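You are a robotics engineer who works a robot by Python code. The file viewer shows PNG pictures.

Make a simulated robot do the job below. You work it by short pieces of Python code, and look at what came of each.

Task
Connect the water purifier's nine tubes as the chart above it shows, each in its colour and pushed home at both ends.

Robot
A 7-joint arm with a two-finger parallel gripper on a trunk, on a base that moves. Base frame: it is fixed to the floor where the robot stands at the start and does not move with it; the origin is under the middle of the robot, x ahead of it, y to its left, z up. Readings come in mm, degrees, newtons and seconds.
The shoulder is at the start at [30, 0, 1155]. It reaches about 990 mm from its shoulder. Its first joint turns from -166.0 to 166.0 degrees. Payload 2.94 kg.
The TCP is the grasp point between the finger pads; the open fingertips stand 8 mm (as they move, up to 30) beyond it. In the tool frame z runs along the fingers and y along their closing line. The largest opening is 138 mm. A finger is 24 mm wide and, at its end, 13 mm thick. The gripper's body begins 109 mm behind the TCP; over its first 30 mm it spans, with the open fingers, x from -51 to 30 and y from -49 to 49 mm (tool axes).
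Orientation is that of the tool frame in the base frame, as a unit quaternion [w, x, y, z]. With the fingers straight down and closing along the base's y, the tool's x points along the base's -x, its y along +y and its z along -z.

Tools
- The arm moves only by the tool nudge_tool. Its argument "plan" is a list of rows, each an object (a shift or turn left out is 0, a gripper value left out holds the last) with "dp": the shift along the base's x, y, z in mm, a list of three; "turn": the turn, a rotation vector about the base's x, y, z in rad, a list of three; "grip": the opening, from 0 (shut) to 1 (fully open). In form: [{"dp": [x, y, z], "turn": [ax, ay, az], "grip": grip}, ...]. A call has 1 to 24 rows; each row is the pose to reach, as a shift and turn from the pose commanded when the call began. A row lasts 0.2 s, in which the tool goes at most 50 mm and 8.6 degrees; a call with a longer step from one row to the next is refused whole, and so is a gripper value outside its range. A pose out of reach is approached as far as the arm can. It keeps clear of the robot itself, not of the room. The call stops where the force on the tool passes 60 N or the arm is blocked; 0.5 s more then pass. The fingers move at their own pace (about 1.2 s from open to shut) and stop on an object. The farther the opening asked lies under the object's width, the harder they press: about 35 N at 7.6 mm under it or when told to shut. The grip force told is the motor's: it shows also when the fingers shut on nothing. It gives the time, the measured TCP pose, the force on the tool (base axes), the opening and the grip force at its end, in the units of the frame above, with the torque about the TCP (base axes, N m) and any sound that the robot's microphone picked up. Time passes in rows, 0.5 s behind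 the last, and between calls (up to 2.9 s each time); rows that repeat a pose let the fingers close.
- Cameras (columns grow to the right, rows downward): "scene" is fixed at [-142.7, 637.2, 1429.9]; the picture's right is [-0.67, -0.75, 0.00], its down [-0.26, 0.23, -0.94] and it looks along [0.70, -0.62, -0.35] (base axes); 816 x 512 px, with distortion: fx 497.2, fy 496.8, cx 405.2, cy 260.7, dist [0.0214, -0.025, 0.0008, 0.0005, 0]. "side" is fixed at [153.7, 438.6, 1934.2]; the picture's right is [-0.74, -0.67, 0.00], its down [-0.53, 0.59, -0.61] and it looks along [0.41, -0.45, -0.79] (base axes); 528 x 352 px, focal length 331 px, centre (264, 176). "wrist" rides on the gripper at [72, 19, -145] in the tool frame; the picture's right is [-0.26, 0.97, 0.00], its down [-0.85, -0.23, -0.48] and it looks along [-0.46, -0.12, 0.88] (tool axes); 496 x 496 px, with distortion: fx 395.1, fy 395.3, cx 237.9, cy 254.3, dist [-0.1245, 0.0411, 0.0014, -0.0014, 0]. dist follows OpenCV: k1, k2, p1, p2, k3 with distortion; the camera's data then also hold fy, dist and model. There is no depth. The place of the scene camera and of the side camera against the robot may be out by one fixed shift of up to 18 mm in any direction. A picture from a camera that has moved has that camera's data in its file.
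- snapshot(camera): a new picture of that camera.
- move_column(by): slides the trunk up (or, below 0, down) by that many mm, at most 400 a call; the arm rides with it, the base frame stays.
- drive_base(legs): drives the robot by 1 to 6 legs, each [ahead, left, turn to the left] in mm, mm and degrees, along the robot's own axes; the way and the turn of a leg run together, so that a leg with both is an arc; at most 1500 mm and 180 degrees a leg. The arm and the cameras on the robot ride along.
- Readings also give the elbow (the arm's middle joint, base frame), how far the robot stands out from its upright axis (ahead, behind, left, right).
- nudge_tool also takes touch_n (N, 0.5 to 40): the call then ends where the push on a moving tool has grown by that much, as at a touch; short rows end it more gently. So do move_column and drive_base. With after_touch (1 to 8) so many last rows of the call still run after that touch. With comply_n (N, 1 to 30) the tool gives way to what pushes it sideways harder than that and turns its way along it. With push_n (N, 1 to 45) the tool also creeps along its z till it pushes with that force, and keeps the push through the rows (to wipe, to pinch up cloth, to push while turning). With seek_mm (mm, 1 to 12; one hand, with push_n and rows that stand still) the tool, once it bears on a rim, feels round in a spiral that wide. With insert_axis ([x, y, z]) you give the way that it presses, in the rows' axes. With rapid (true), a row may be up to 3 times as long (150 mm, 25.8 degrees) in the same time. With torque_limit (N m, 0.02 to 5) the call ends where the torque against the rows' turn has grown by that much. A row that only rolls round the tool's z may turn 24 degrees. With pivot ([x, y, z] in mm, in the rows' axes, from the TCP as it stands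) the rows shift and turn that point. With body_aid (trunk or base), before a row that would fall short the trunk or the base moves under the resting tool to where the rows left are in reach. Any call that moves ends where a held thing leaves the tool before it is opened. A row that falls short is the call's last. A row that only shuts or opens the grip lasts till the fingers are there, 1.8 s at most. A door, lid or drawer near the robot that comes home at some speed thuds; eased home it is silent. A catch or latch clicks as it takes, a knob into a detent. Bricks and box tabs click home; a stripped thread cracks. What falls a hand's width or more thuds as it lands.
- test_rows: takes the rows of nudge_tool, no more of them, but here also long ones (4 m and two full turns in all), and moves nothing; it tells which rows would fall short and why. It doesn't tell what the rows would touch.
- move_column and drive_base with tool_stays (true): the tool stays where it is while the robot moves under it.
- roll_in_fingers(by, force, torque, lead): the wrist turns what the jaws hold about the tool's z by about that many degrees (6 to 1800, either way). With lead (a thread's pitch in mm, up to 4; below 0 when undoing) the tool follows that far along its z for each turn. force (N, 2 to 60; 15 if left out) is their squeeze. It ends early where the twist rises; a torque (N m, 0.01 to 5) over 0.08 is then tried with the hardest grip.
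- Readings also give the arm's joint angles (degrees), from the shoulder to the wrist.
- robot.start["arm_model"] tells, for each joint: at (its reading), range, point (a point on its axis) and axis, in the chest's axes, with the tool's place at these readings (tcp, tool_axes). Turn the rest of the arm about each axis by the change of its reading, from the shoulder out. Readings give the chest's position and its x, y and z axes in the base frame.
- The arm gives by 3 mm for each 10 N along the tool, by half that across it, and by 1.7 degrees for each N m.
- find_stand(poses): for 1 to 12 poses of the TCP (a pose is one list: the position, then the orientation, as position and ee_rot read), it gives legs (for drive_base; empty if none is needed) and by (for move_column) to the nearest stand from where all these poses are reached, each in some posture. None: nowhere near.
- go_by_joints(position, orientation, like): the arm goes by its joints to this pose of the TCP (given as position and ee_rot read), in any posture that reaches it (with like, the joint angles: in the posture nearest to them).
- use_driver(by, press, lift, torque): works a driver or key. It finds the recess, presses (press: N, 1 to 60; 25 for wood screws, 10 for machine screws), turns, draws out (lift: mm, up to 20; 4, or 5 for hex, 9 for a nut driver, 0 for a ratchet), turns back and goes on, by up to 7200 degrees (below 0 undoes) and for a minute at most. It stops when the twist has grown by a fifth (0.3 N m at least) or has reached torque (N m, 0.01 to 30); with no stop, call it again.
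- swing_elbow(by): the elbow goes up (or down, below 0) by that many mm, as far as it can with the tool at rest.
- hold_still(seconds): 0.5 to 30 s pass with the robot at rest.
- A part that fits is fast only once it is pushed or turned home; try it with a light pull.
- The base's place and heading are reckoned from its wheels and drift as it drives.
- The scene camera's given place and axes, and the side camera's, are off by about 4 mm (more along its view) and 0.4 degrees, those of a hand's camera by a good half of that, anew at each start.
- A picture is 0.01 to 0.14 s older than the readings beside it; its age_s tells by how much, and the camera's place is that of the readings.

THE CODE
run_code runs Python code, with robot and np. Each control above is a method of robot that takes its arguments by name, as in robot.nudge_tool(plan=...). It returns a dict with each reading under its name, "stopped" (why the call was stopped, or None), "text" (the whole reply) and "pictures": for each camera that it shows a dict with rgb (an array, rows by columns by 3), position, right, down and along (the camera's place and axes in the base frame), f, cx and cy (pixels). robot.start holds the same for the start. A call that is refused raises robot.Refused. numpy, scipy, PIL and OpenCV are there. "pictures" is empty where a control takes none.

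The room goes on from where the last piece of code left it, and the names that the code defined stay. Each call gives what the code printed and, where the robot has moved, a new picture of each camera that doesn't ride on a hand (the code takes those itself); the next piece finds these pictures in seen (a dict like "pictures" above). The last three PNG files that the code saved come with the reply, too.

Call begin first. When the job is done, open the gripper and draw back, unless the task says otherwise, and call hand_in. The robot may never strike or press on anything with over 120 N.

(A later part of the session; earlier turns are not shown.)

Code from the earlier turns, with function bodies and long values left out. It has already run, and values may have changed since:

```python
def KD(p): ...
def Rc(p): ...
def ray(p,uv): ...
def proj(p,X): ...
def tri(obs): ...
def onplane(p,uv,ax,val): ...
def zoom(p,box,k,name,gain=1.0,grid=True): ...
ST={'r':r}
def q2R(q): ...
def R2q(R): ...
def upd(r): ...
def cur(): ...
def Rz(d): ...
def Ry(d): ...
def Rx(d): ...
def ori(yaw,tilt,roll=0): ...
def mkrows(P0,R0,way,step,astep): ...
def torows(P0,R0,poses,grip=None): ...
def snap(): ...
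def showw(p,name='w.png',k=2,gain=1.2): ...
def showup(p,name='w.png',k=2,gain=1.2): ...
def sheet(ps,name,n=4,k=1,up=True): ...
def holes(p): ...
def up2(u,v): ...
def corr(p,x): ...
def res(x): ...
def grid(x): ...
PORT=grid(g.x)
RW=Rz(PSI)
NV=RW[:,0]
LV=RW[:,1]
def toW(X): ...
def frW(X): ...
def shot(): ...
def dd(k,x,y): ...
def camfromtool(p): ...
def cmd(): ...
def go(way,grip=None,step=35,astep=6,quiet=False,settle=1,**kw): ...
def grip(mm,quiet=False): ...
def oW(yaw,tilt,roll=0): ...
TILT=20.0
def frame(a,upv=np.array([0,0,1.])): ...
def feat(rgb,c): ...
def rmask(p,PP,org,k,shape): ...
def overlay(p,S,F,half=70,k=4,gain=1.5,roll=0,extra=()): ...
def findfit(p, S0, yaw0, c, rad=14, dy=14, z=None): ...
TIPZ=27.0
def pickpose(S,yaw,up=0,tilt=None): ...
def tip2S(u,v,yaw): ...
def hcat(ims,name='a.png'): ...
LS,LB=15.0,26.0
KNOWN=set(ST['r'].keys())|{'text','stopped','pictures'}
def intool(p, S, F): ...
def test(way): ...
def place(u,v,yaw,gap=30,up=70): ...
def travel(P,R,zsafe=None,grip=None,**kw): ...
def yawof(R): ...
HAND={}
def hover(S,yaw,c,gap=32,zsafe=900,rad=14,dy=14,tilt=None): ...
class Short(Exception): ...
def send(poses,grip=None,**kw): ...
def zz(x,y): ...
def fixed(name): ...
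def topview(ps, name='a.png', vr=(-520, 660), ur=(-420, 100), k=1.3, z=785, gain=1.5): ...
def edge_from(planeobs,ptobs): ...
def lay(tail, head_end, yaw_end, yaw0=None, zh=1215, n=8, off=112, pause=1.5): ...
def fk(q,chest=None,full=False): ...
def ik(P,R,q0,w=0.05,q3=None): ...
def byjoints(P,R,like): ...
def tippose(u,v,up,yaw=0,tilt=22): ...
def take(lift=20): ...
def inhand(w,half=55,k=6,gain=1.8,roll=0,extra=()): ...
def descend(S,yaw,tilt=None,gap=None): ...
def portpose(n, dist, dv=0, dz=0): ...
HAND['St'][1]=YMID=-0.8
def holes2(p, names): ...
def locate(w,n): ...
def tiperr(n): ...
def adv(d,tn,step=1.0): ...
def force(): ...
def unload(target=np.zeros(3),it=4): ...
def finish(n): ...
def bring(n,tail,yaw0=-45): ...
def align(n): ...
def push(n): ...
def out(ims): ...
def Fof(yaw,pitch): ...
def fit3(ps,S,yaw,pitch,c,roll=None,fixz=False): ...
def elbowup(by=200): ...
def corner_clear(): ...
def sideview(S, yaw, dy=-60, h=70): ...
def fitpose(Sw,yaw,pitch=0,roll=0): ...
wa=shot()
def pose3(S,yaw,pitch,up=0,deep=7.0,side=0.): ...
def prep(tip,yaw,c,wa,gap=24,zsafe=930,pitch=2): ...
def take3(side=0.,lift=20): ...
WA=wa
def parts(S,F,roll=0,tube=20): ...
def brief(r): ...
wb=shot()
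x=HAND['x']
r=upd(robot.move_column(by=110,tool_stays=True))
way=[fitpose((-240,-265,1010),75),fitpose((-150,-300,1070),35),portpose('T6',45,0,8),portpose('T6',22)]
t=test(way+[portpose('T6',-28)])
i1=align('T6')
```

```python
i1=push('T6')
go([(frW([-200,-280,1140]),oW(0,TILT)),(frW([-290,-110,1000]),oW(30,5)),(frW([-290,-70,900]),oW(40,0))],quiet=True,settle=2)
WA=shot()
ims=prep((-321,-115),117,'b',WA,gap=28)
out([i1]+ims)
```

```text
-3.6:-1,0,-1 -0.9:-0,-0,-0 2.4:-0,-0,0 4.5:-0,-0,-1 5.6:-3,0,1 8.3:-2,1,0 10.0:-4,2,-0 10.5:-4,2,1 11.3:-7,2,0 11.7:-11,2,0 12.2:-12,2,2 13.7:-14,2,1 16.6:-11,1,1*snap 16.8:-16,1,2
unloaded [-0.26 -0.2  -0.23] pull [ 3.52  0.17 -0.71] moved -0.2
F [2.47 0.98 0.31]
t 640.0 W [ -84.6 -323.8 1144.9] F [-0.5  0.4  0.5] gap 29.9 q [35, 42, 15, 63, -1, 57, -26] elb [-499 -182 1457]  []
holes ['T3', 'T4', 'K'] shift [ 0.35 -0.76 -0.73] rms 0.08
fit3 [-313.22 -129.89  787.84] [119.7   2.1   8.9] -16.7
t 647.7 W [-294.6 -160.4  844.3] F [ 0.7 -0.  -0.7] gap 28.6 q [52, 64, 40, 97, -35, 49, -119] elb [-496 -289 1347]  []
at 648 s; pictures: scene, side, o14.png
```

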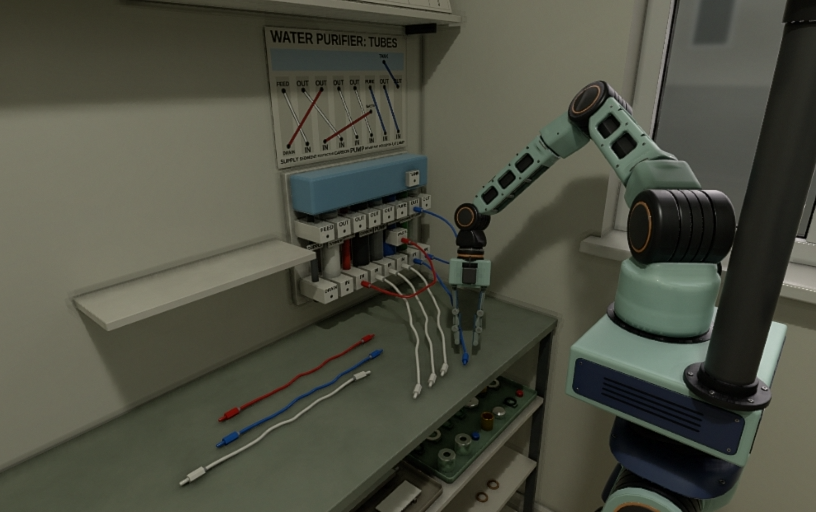

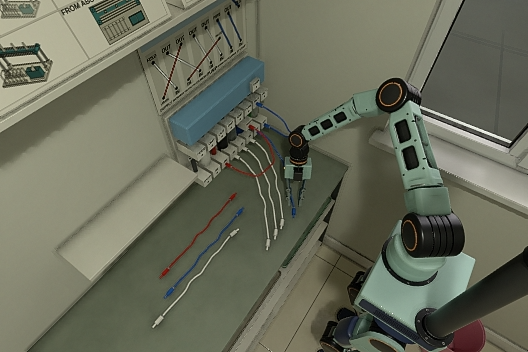

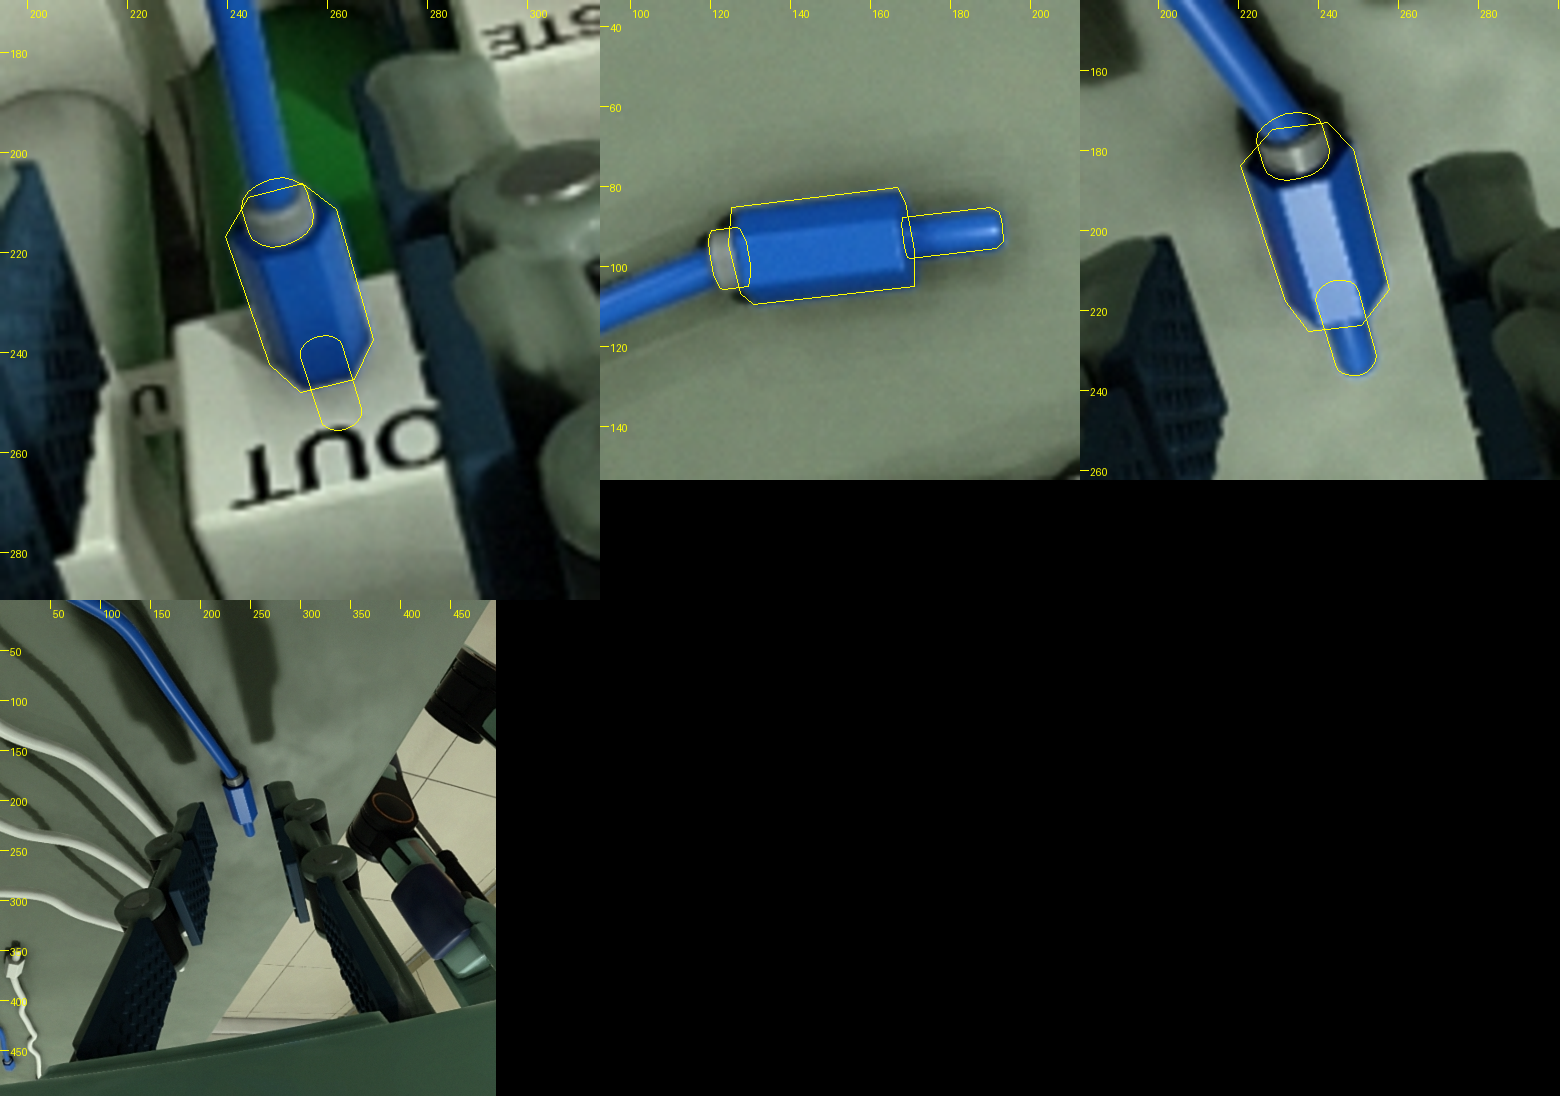

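```python
def carry(n,vb,dv=0):
    # from the lane of the bottom port at v=vb up to the top port n
    vt=toW(PORT[n])[1]
    way=[fitpose((-295,vb+164+dv,890),108),fitpose((-240,vt+60,1010),75),fitpose((-150,vt+25,1072),35),portpose(n,45,0,8),portpose(n,22)]
    go(way[:3],step=15,astep=4); go(way[3:],step=15,astep=4)
    return align(n)
ims=take3()
i1=carry('T5',-324.5)
out(ims[1:]+[i1,zoom(fixed('scene'),(330,150,530,390),3,None,1.5)])
```

```text
fit3 [-313.11 -129.81  788.15] [119.7   1.8   8.5] -17.1
servo [ 0.58 -0.17 -1.19]
at [ 1.7  -1.42  1.81] touch
fit3 [-312.62 -129.58  788.5 ] [120.4   3.3   8.7] -14.0
tool [-16.1    0.14  31.33] [-0.93  0.01  0.37]
t 653.9 W [-300.9 -152.6  832.8] F [ 0.2 -0.1  0.4] gap 15.3 q [51, 64, 39, 99, -36, 46, -116] elb [-493 -287 1346]  []
corner 5.4
t 659.8 W [-172.6 -259.8 1095. ] F [-0.6 -0.3  0.1] gap 15.3 q [55, 37, 36, 88, -3, 49, -60] elb [-566 -221 1484]  []
t 662.6 W [ -63.8 -268.5 1085.7] F [ 0.1  0.9 -0.2] gap 15.3 q [33, 43, 18, 72, -6, 44, -18] elb [-486 -177 1453]  []
holes ['T3', 'T4', 'T7'] shift [ 0.6  -0.29 -0.11] rms 0.1
tip rel. port [-23.22   0.25  -0.45] axis [ 1. -0.  0.]
holes ['T3', 'T4', 'T7'] shift [-0.76 -0.11 -0.72] rms 0.11
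tip rel. port [-5.9   0.47 -0.  ] axis [ 1. -0.  0.]
at 664 s; pictures: scene, side, o15.png
```

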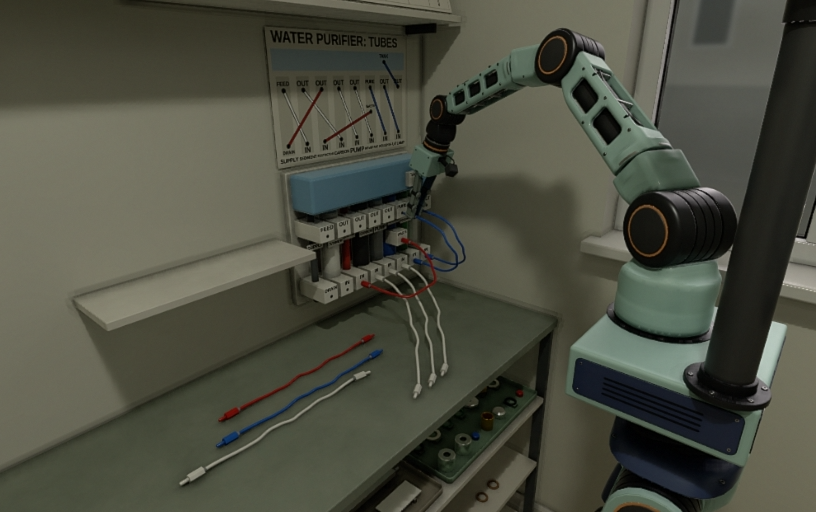

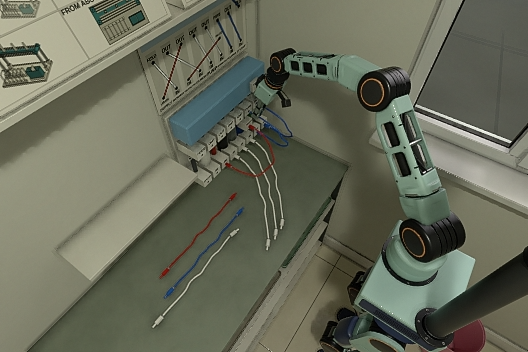

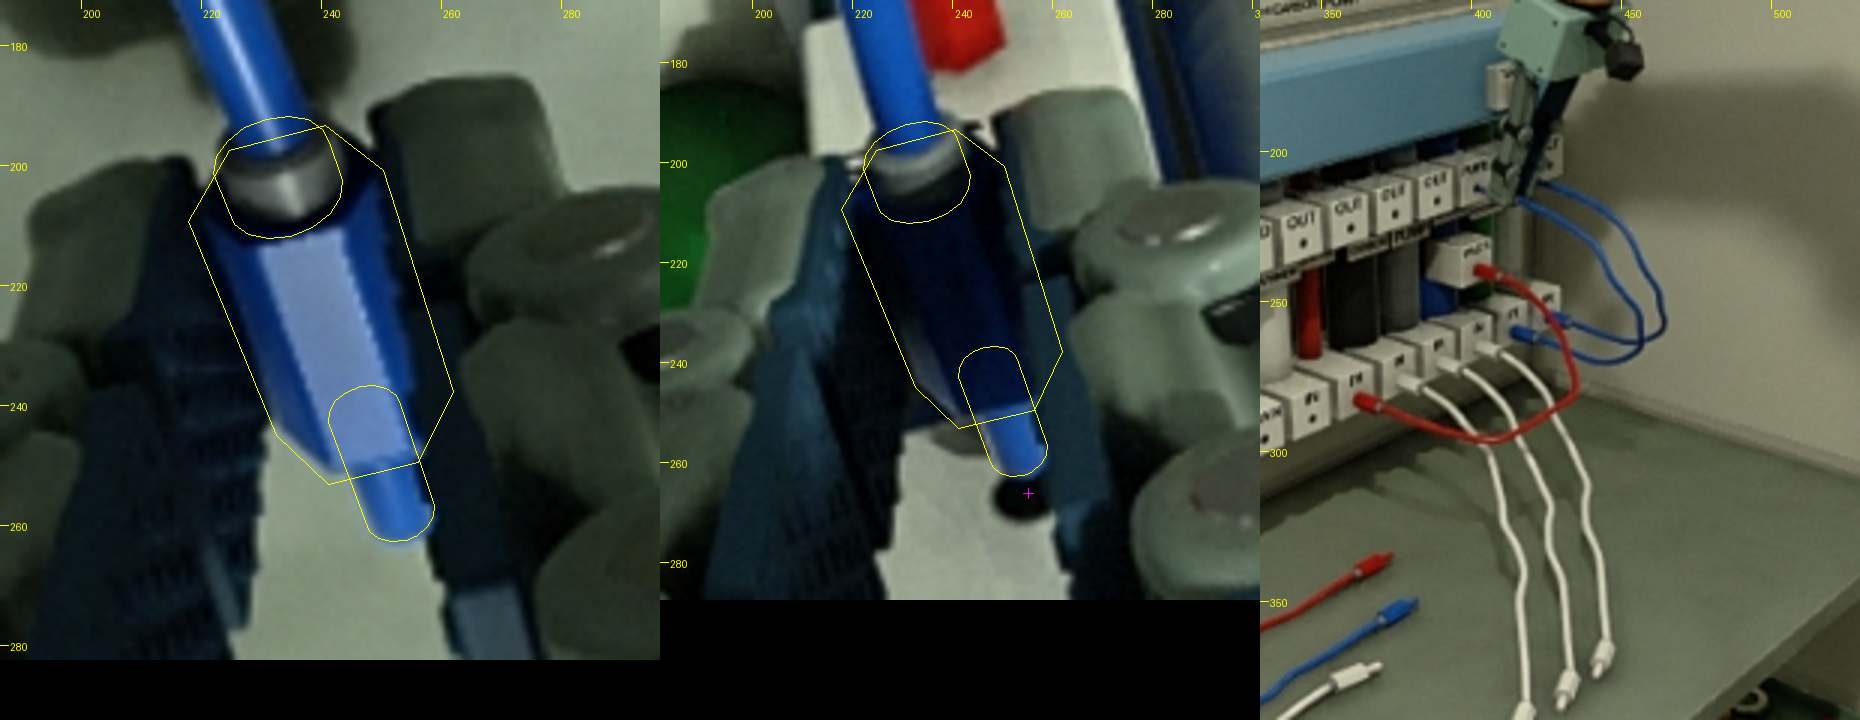

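```python
i1=push('T5')
go([(frW([-200,-230,1140]),oW(0,TILT)),(frW([-285,-50,1000]),oW(30,5)),(frW([-280,0,900]),oW(40,0))],quiet=True,settle=2)
WA=shot()
ims=prep((-306,-45),115,'w',WA,gap=23)
out([i1]+ims+[topview([WA],None,vr=(-150,120),ur=(-370,-200),k=3,z=787,gain=1.3)])
```

```text
-5.8:-1,0,-0 -1.3:-0,-1,-0 0.8:-1,1,0 2.6:-1,-1,0 3.1:-2,-0,0 4.6:-5,-2,1 7.7:-5,-0,-0 7.8:-6,1,2 8.7:-9,0,1 8.9:-11,1,1 9.3:-14,2,1 10.2:-15,1,3 14.5:-12,1,0*snap 14.7:-13,2,0 14.8:-18,2,2
unloaded [-0.16 -0.71  0.32] pull [ 3.77 -0.09 -0.46] moved -0.2
F [1.93 1.18 0.35]
t 688.6 W [ -88.7 -270.8 1143.3] F [ 0.   0.  -1.4] gap 29.5 q [36, 37, 20, 74, -6, 49, -18] elb [-515 -170 1482]  []
holes ['T3', 'T7', 'B1'] shift [ 0.64 -0.14  0.35] rms 0.05
fit3 [-300.1   -58.99  787.04] [114.7   0.3  15.9] -16.6
t 696.4 W [-285.8  -91.7  844.2] F [ 0.6 -0.3 -0.3] gap 22.7 q [48, 64, 43, 101, -39, 44, -103] elb [-477 -272 1348]  []
at 696 s; pictures: scene, side, o16.png
```

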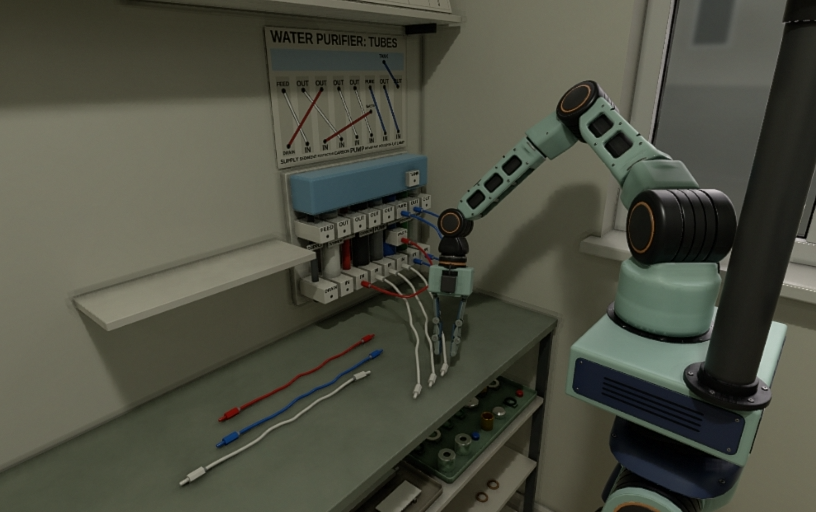

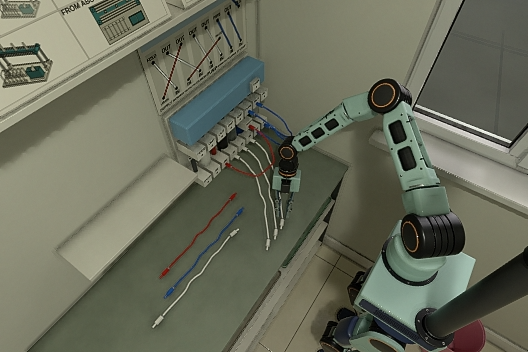

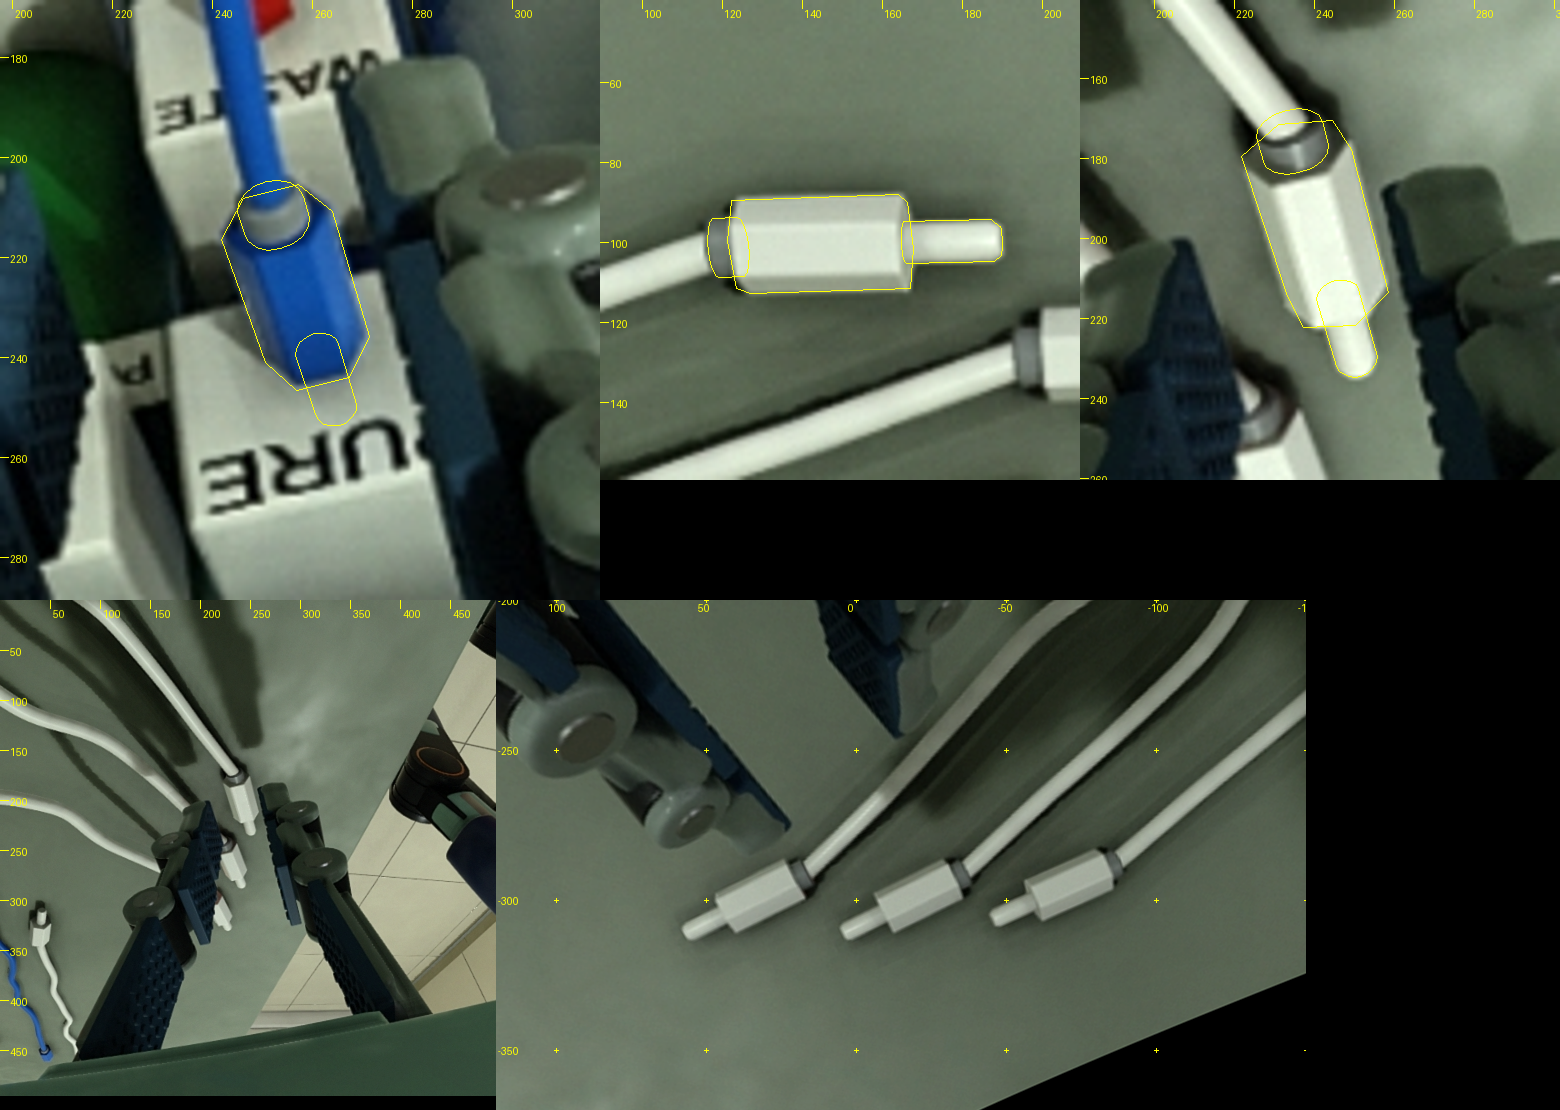

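```python
ims=take3(side=1.0)
i1=carry('T4',-270.4)
out(ims[1:]+[i1,zoom(fixed('scene'),(330,150,530,390),3,None,1.5)])
```

```text
fit3 [-300.6   -58.93  787.95] [115.    1.8  18.2] -14.7
servo [ 0.19 -1.28  0.73]
at [ 1.89 -1.14  1.04] touch
fit3 [-300.44  -58.85  788.02] [114.6   3.   15. ] -14.5
tool [-16.17  -1.71  31.91] [-0.92  0.    0.38]
t 703.1 W [-290.6  -84.7  832.7] F [-0.4  0.1 -0.1] gap 15.3 q [48, 66, 43, 102, -38, 42, -103] elb [-479 -273 1337]  []
corner 5.7
t 709.6 W [-173.8 -207.4 1095. ] F [-0.4  0.6 -0.3] gap 15.3 q [58, 36, 45, 95, -8, 44, -52] elb [-579 -222 1491]  []
t 712.3 W [ -67.1 -216.2 1086.7] F [-0.6 -0.1  0. ] gap 15.3 q [33, 40, 23, 79, -12, 40, -10] elb [-494 -166 1467]  []
holes ['T2', 'T3', 'T7', 'B1'] shift [0.02 0.63 1.2 ] rms 0.08
tip rel. port [-24.6   -0.58  -0.04] axis [1.   0.   0.01]
holes ['T2', 'T3', 'B1', 'K'] shift [0.72 0.53 0.58] rms 0.1
tip rel. port [-6.86  0.18  0.62] axis [1.   0.   0.01]
at 714 s; pictures: scene, side, o17.png
```

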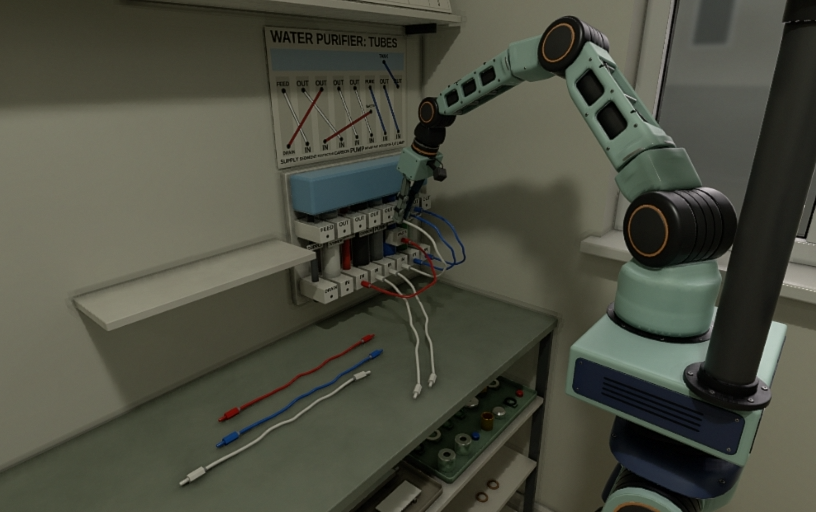

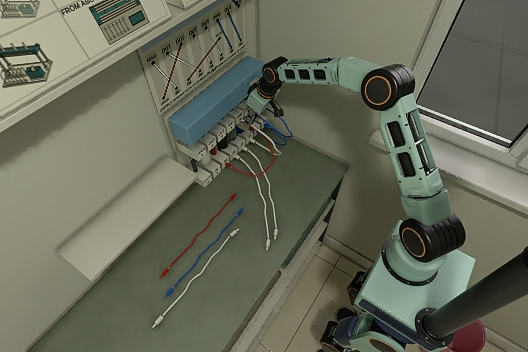

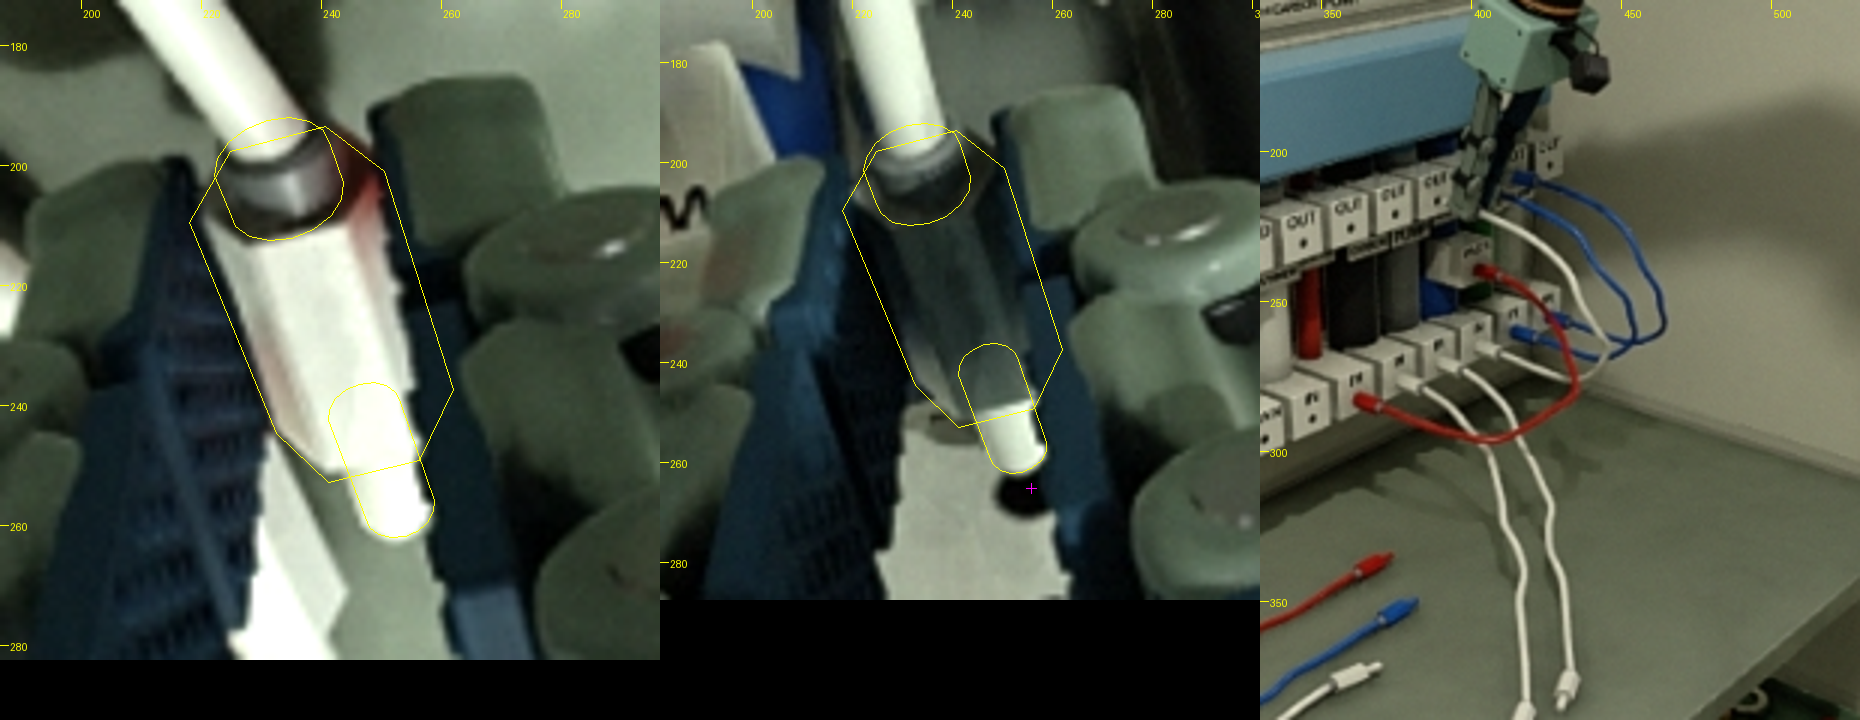

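```python
def setaxis(az):
    tip=HAND['St']+HAND['Ft'][:,0]*LS; a=np.array([-np.sqrt(1-az*az),0,az]); HAND['Ft']=frame(a,np.array([0,0,-1.])); HAND['St']=tip-a*LS
setaxis(0.35); go(portpose('T4',12),quiet=True); align('T4')
i1=push('T4')
go([(frW([-200,-180,1140]),oW(0,TILT)),(frW([-285,0,1000]),oW(30,5)),(frW([-280,45,900]),oW(40,0))],quiet=True,settle=2)
WA=shot()
ims=prep((-311,5),117,'w',WA,gap=24,pitch=1)
out([i1]+ims[:2])
```

```text
holes ['T2', 'T3', 'B1', 'K'] shift [ 0.35 -0.64 -0.17] rms 0.09
tip rel. port [-13.98  -1.05   0.41] axis [1. 0. 0.]
holes ['T2', 'T3', 'B1', 'K'] shift [0.03 0.15 1.19] rms 0.07
tip rel. port [-7.23  0.44  0.19] axis [1. 0. 0.]
-3.3:-0,0,-0 -1.8:1,-0,-0 0.3:-1,0,-1 3.8:-2,-1,1 4.7:-2,-2,1 8.4:-3,-2,0 8.1:-4,-2,0 8.9:-6,-0,2 10.2:-8,0,0 11.2:-11,-0,2 11.6:-11,0,0 14.7:-10,-1,1*snap 15.7:-13,1,1 15.8:-15,1,2
unloaded [-0.19  0.12 -0.4 ] pull [ 5.21 -0.55 -0.96] moved 0.4
F [ 0.09 -0.32  0.28]
t 737.9 W [ -86.6 -214.3 1143.7] F [-0.3  1.4  0.5] gap 29.6 q [33, 35, 23, 78, -10, 48, -11] elb [-517 -151 1492]  []
holes ['T1', 'T2', 'T7', 'B0', 'B1'] shift [-0.34  0.28  0.81] rms 0.06
fit3 [-305.24   -9.78  787.49] [117.5   0.   17. ] -15.5
t 745.8 W [-290.1  -39.9  843. ] F [-0.1  0.4 -0.5] gap 23.6 q [46, 67, 47, 103, -44, 45, -96] elb [-461 -263 1336]  []
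at 746 s; pictures: scene, side, o18.png
```

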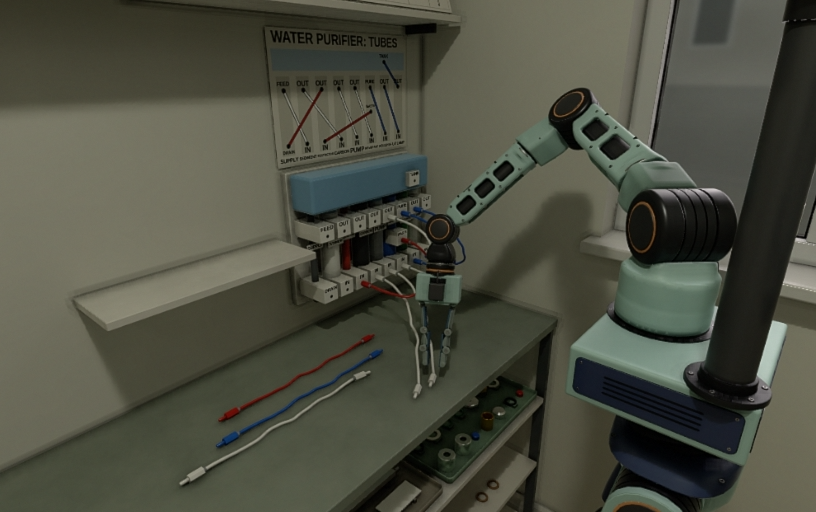

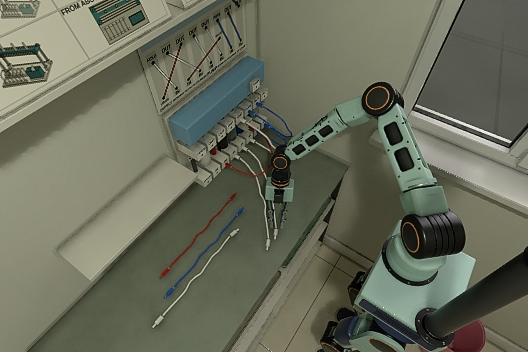

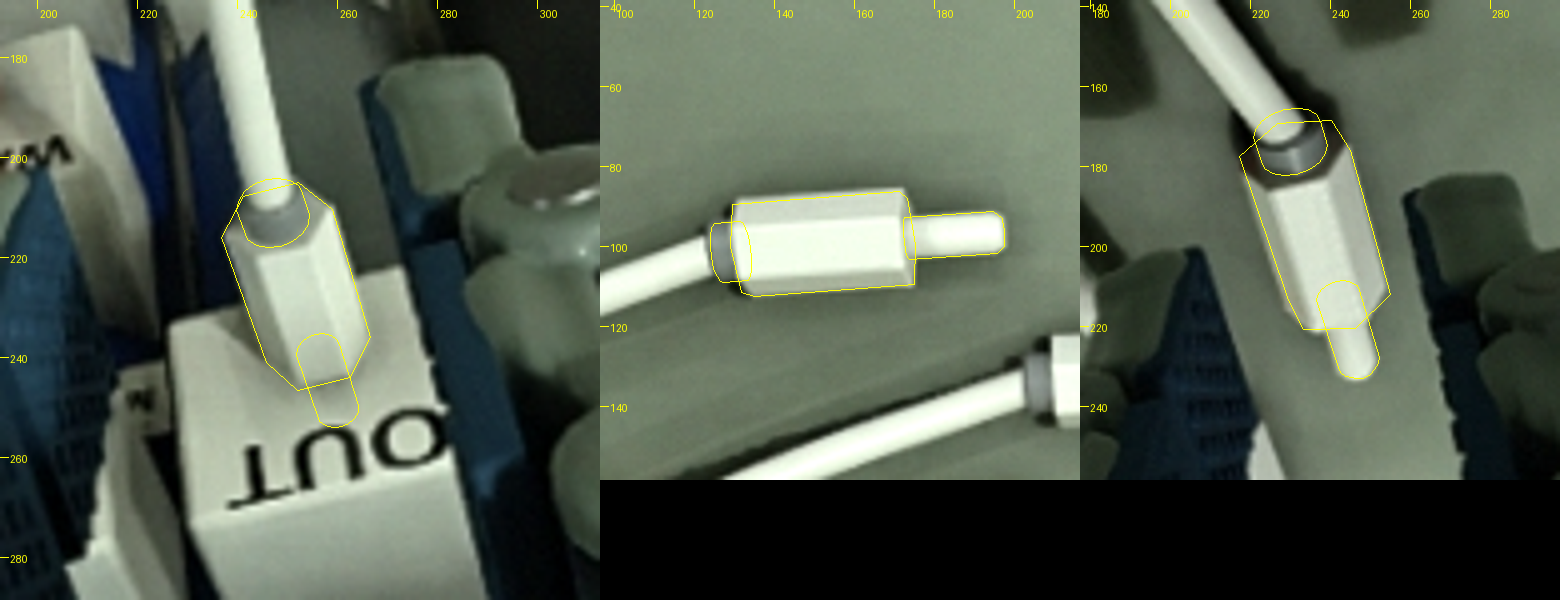

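```python
ims=take3(side=0.5); setaxis(0.35)
i1=carry('T3',-216.4)
out(ims[1:]+[i1,zoom(fixed('scene'),(330,150,530,390),3,None,1.5)])
```

```text
fit3 [-305.29   -9.69  788.4 ] [117.8   4.9  22.7] -12.4
servo [ 1.32 -2.2   0.2 ]
at [ 0.14 -3.98  1.83] touch
fit3 [-305.42   -9.82  787.27] [116.3   3.8  30.8] -14.5
tool [-16.85  -2.86  32.03] [-0.91 -0.02  0.4 ]
t 752.1 W [-293.6  -34.1  833.8] F [-0.1  0.3 -1.2] gap 15.3 q [45, 68, 47, 103, -44, 44, -96] elb [-461 -264 1326]  []
corner 6.5
t 758.4 W [-172.2 -150.9 1097.3] F [-0.5  0.2 -0.4] gap 15.3 q [55, 34, 48, 98, -13, 43, -42] elb [-568 -203 1499]  []
t 761.2 W [ -63.2 -162.2 1087.9] F [ 0.  -0.7  0.2] gap 15.3 q [28, 40, 25, 80, -18, 41, 0] elb [-482 -146 1471]  []
holes ['T1', 'T2', 'B0', 'B1'] shift [-0.92 -0.39 -0.41] rms 0.05
tip rel. port [-20.82  -0.17  -1.58] axis [ 1.   -0.    0.01]
holes ['T1', 'T2', 'B0', 'B1'] shift [ 0.01  0.98 -0.51] rms 0.05
tip rel. port [-7.95  0.2   0.91] axis [ 1.   -0.    0.01]
at 762 s; pictures: scene, side, o19.png
```

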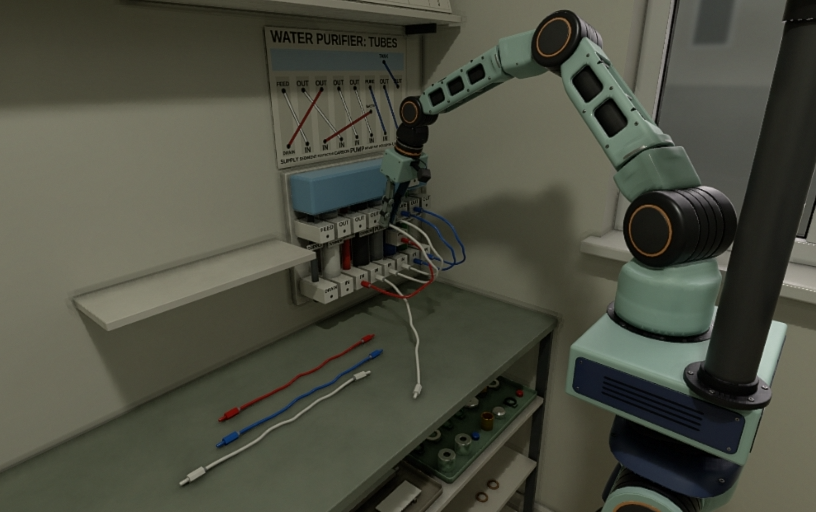

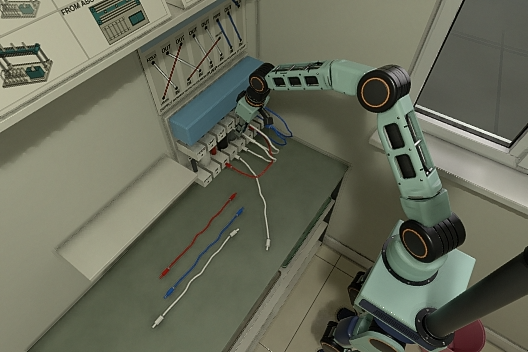

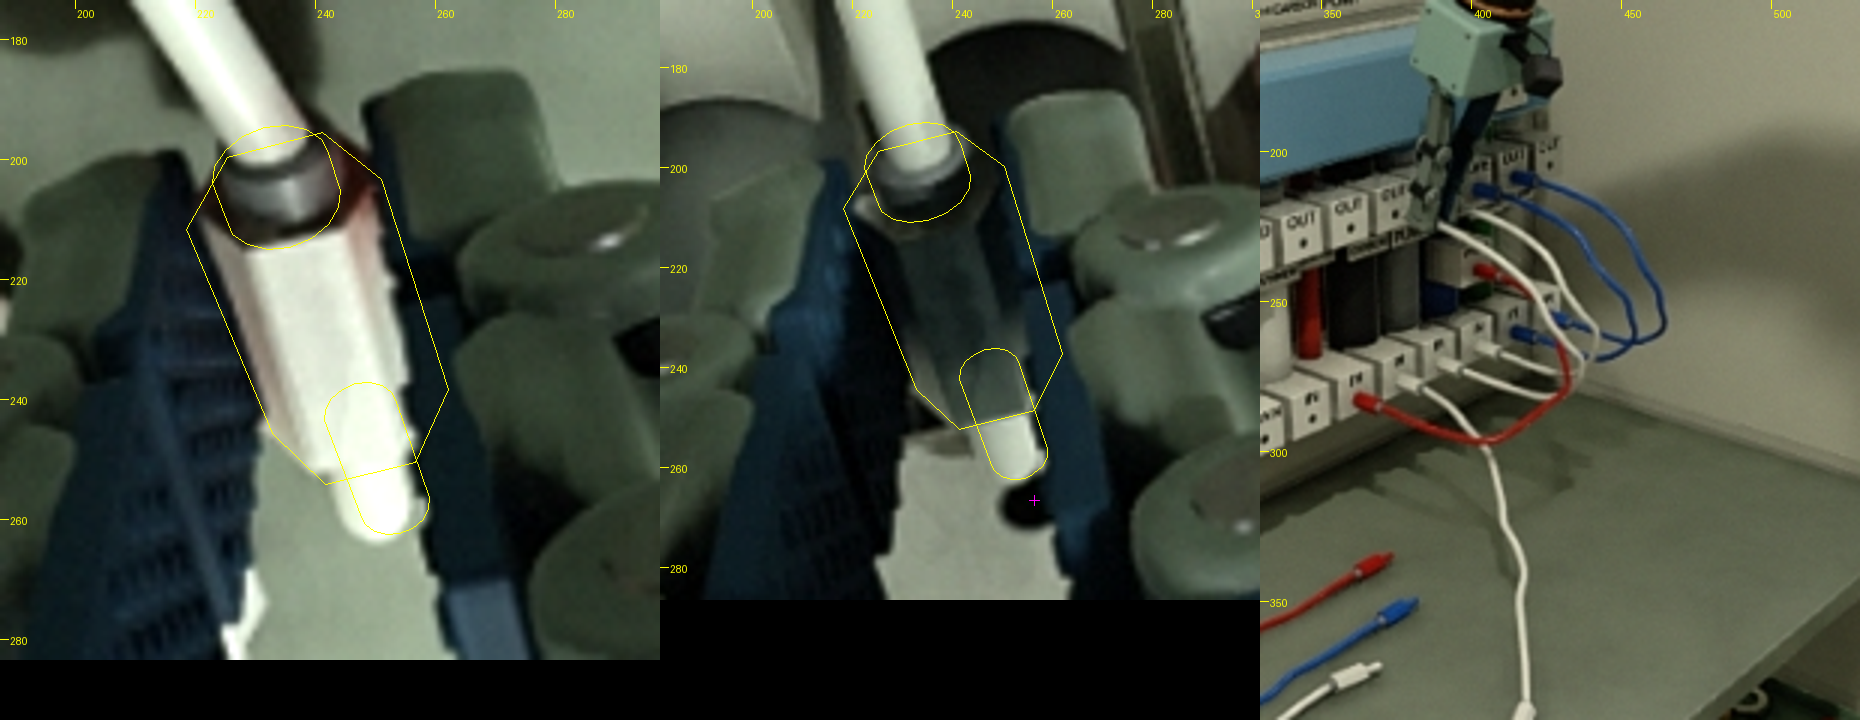

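```python
HAND['e'][1]-=0.4
i1=push('T3')
go([(frW([-200,-200,1160]),oW(0,TILT)),(frW([-200,-310,1130]),oW(8,-8))],quiet=True,settle=2)
w1=shot()
out([i1,zoom(w1,(0,0,496,496),2,None,1.4).rotate(180)])
```

```text
-4.5:-1,-0,-0 -2.7:-0,0,-0 -0.1:-0,0,0 2.2:-0,1,-0 3.6:-3,-1,0 4.3:-5,-0,-0 8.0:-4,-1,0 8.3:-5,-0,0 9.9:-7,1,1 9.6:-10,1,1 10.7:-12,-0,1 12.0:-14,1,1 14.4:-11,-0,0*snap 15.5:-12,0,1 15.7:-16,1,3
unloaded [-1.04 -0.56 -0.31] pull [ 6.05  0.46 -0.26] moved -0.2
F [1.11 0.85 0.94]
t 786.9 W [ -88.2 -160.7 1143.3] F [-0.3  0.  -0.1] gap 29.5 q [32, 33, 28, 82, -16, 47, -1] elb [-518 -142 1500]  []
holes ['T1', 'B0', 'B1', 'K'] shift [1.18 0.61 1.24] rms 0.06
at 789 s; pictures: scene, side, o20.png
```

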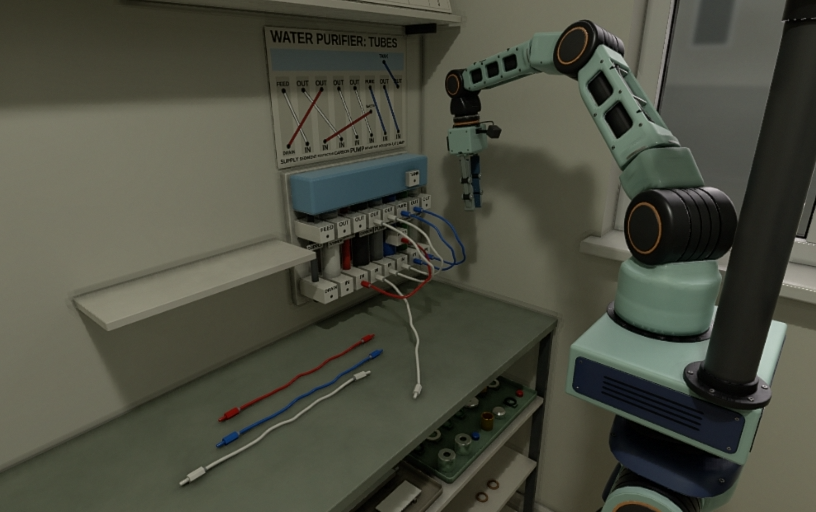

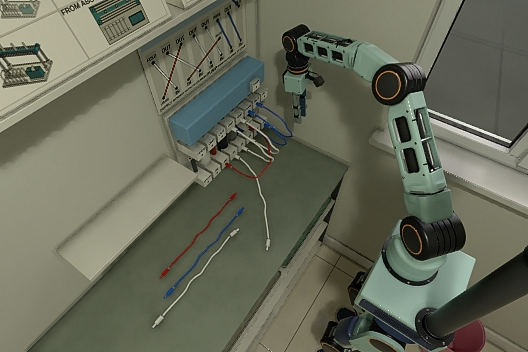

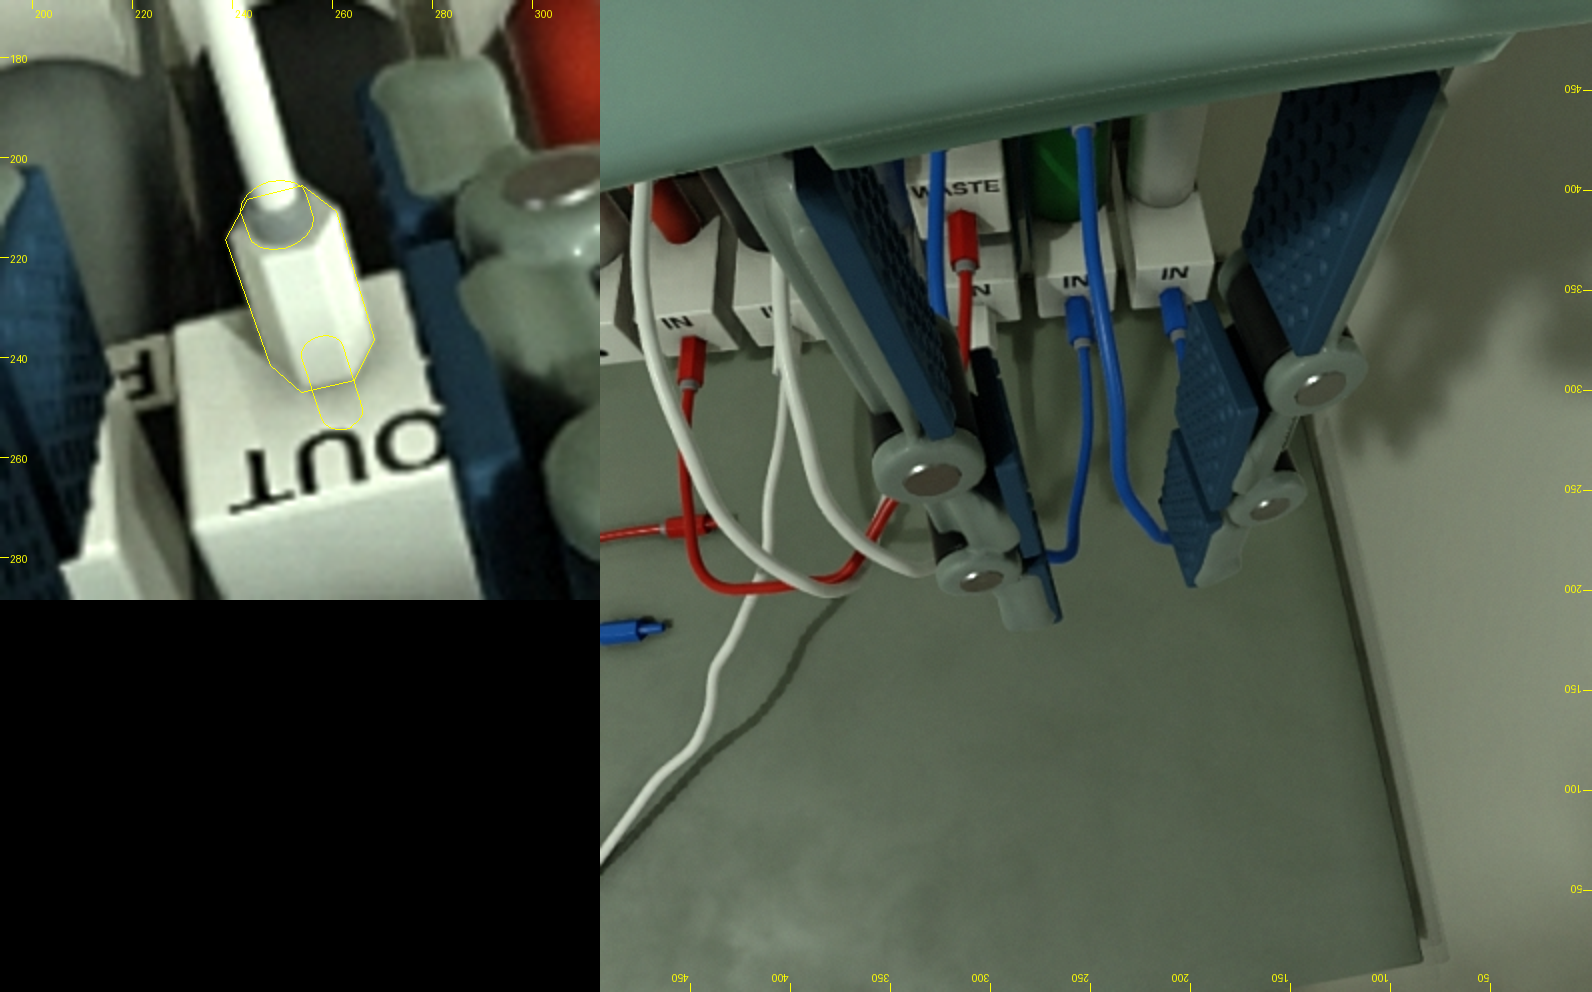

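```python
def portpose(n,dist,dv=0,dz=0):
    R=RW@Rx(HAND.get('proll',0))@HAND['Ft'].T; tip=HAND['St']+HAND['Ft'][:,0]*LS
    return PORT[n]-NV*dist+LV*dv+np.array([0,0,dz])-R@tip,R
go((frW([-230,-150,1130]),oW(-30,TILT)),quiet=True)
go((frW([-200,10,1100]),oW(-90,TILT)))
go((frW([-150,10,920]),oW(-90,TILT)))
i1=hover(tip2S(-131,-41,-90),-90,'b',gap=29)
assert HAND['sc']>0.4
i2=take()
go([(frW([-133,10,950]),oW(-90,TILT)),(frW([-140,10,1100]),oW(-90,TILT)),(frW([-165,-10,1230]),oW(-85,TILT))],step=20)
HAND['proll']=-10
test([(frW([-124,-291,1230]),oW(-36,TILT)),portpose('T7',70,0,15),portpose('T7',-28)])
out([i1,i2])
```

```text
t 794.4 W [-200.8   10.2 1098.3] F [-0.1 -1.   0.8] gap 29.5 q [-6, 32, 12, 88, -28, 68, 119] elb [-499   -5 1500]  []
t 796.1 W [-150.3   10.4  918.3] F [-0.3  1.   0.2] gap 29.5 q [-7, 55, 9, 79, -34, 55, 125] elb [-407   11 1392]  []
found [-131.46  -25.61  787.  ] -90.0 0.66 moved 0.6 q [-8, 65, 7, 72, -34, 52, 125]
touch dz 1.2 xy err [-0.75  0.02]
pre-grip [-131.72  -25.98  787.  ] -90.5 0.6 tool [-14.85   1.94  31.72] [-0.94 -0.    0.35]
t 802.2 W [-131.8   -0.5  832. ] F [-0.3 -0.1 -0.9] gap 15.2 q [-8, 67, 8, 71, -35, 51, 126] elb [-379   14 1325]  []
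t 806.9 W [-165.7   -8.9 1230.7] F [ 0.1 -0.4 -0.4] gap 15.2 q [-3, 30, 13, 70, -26, 85, 104] elb [-509  -15 1510]  []
every row is in reach
at 807 s; pictures: scene, side, o21.png
```

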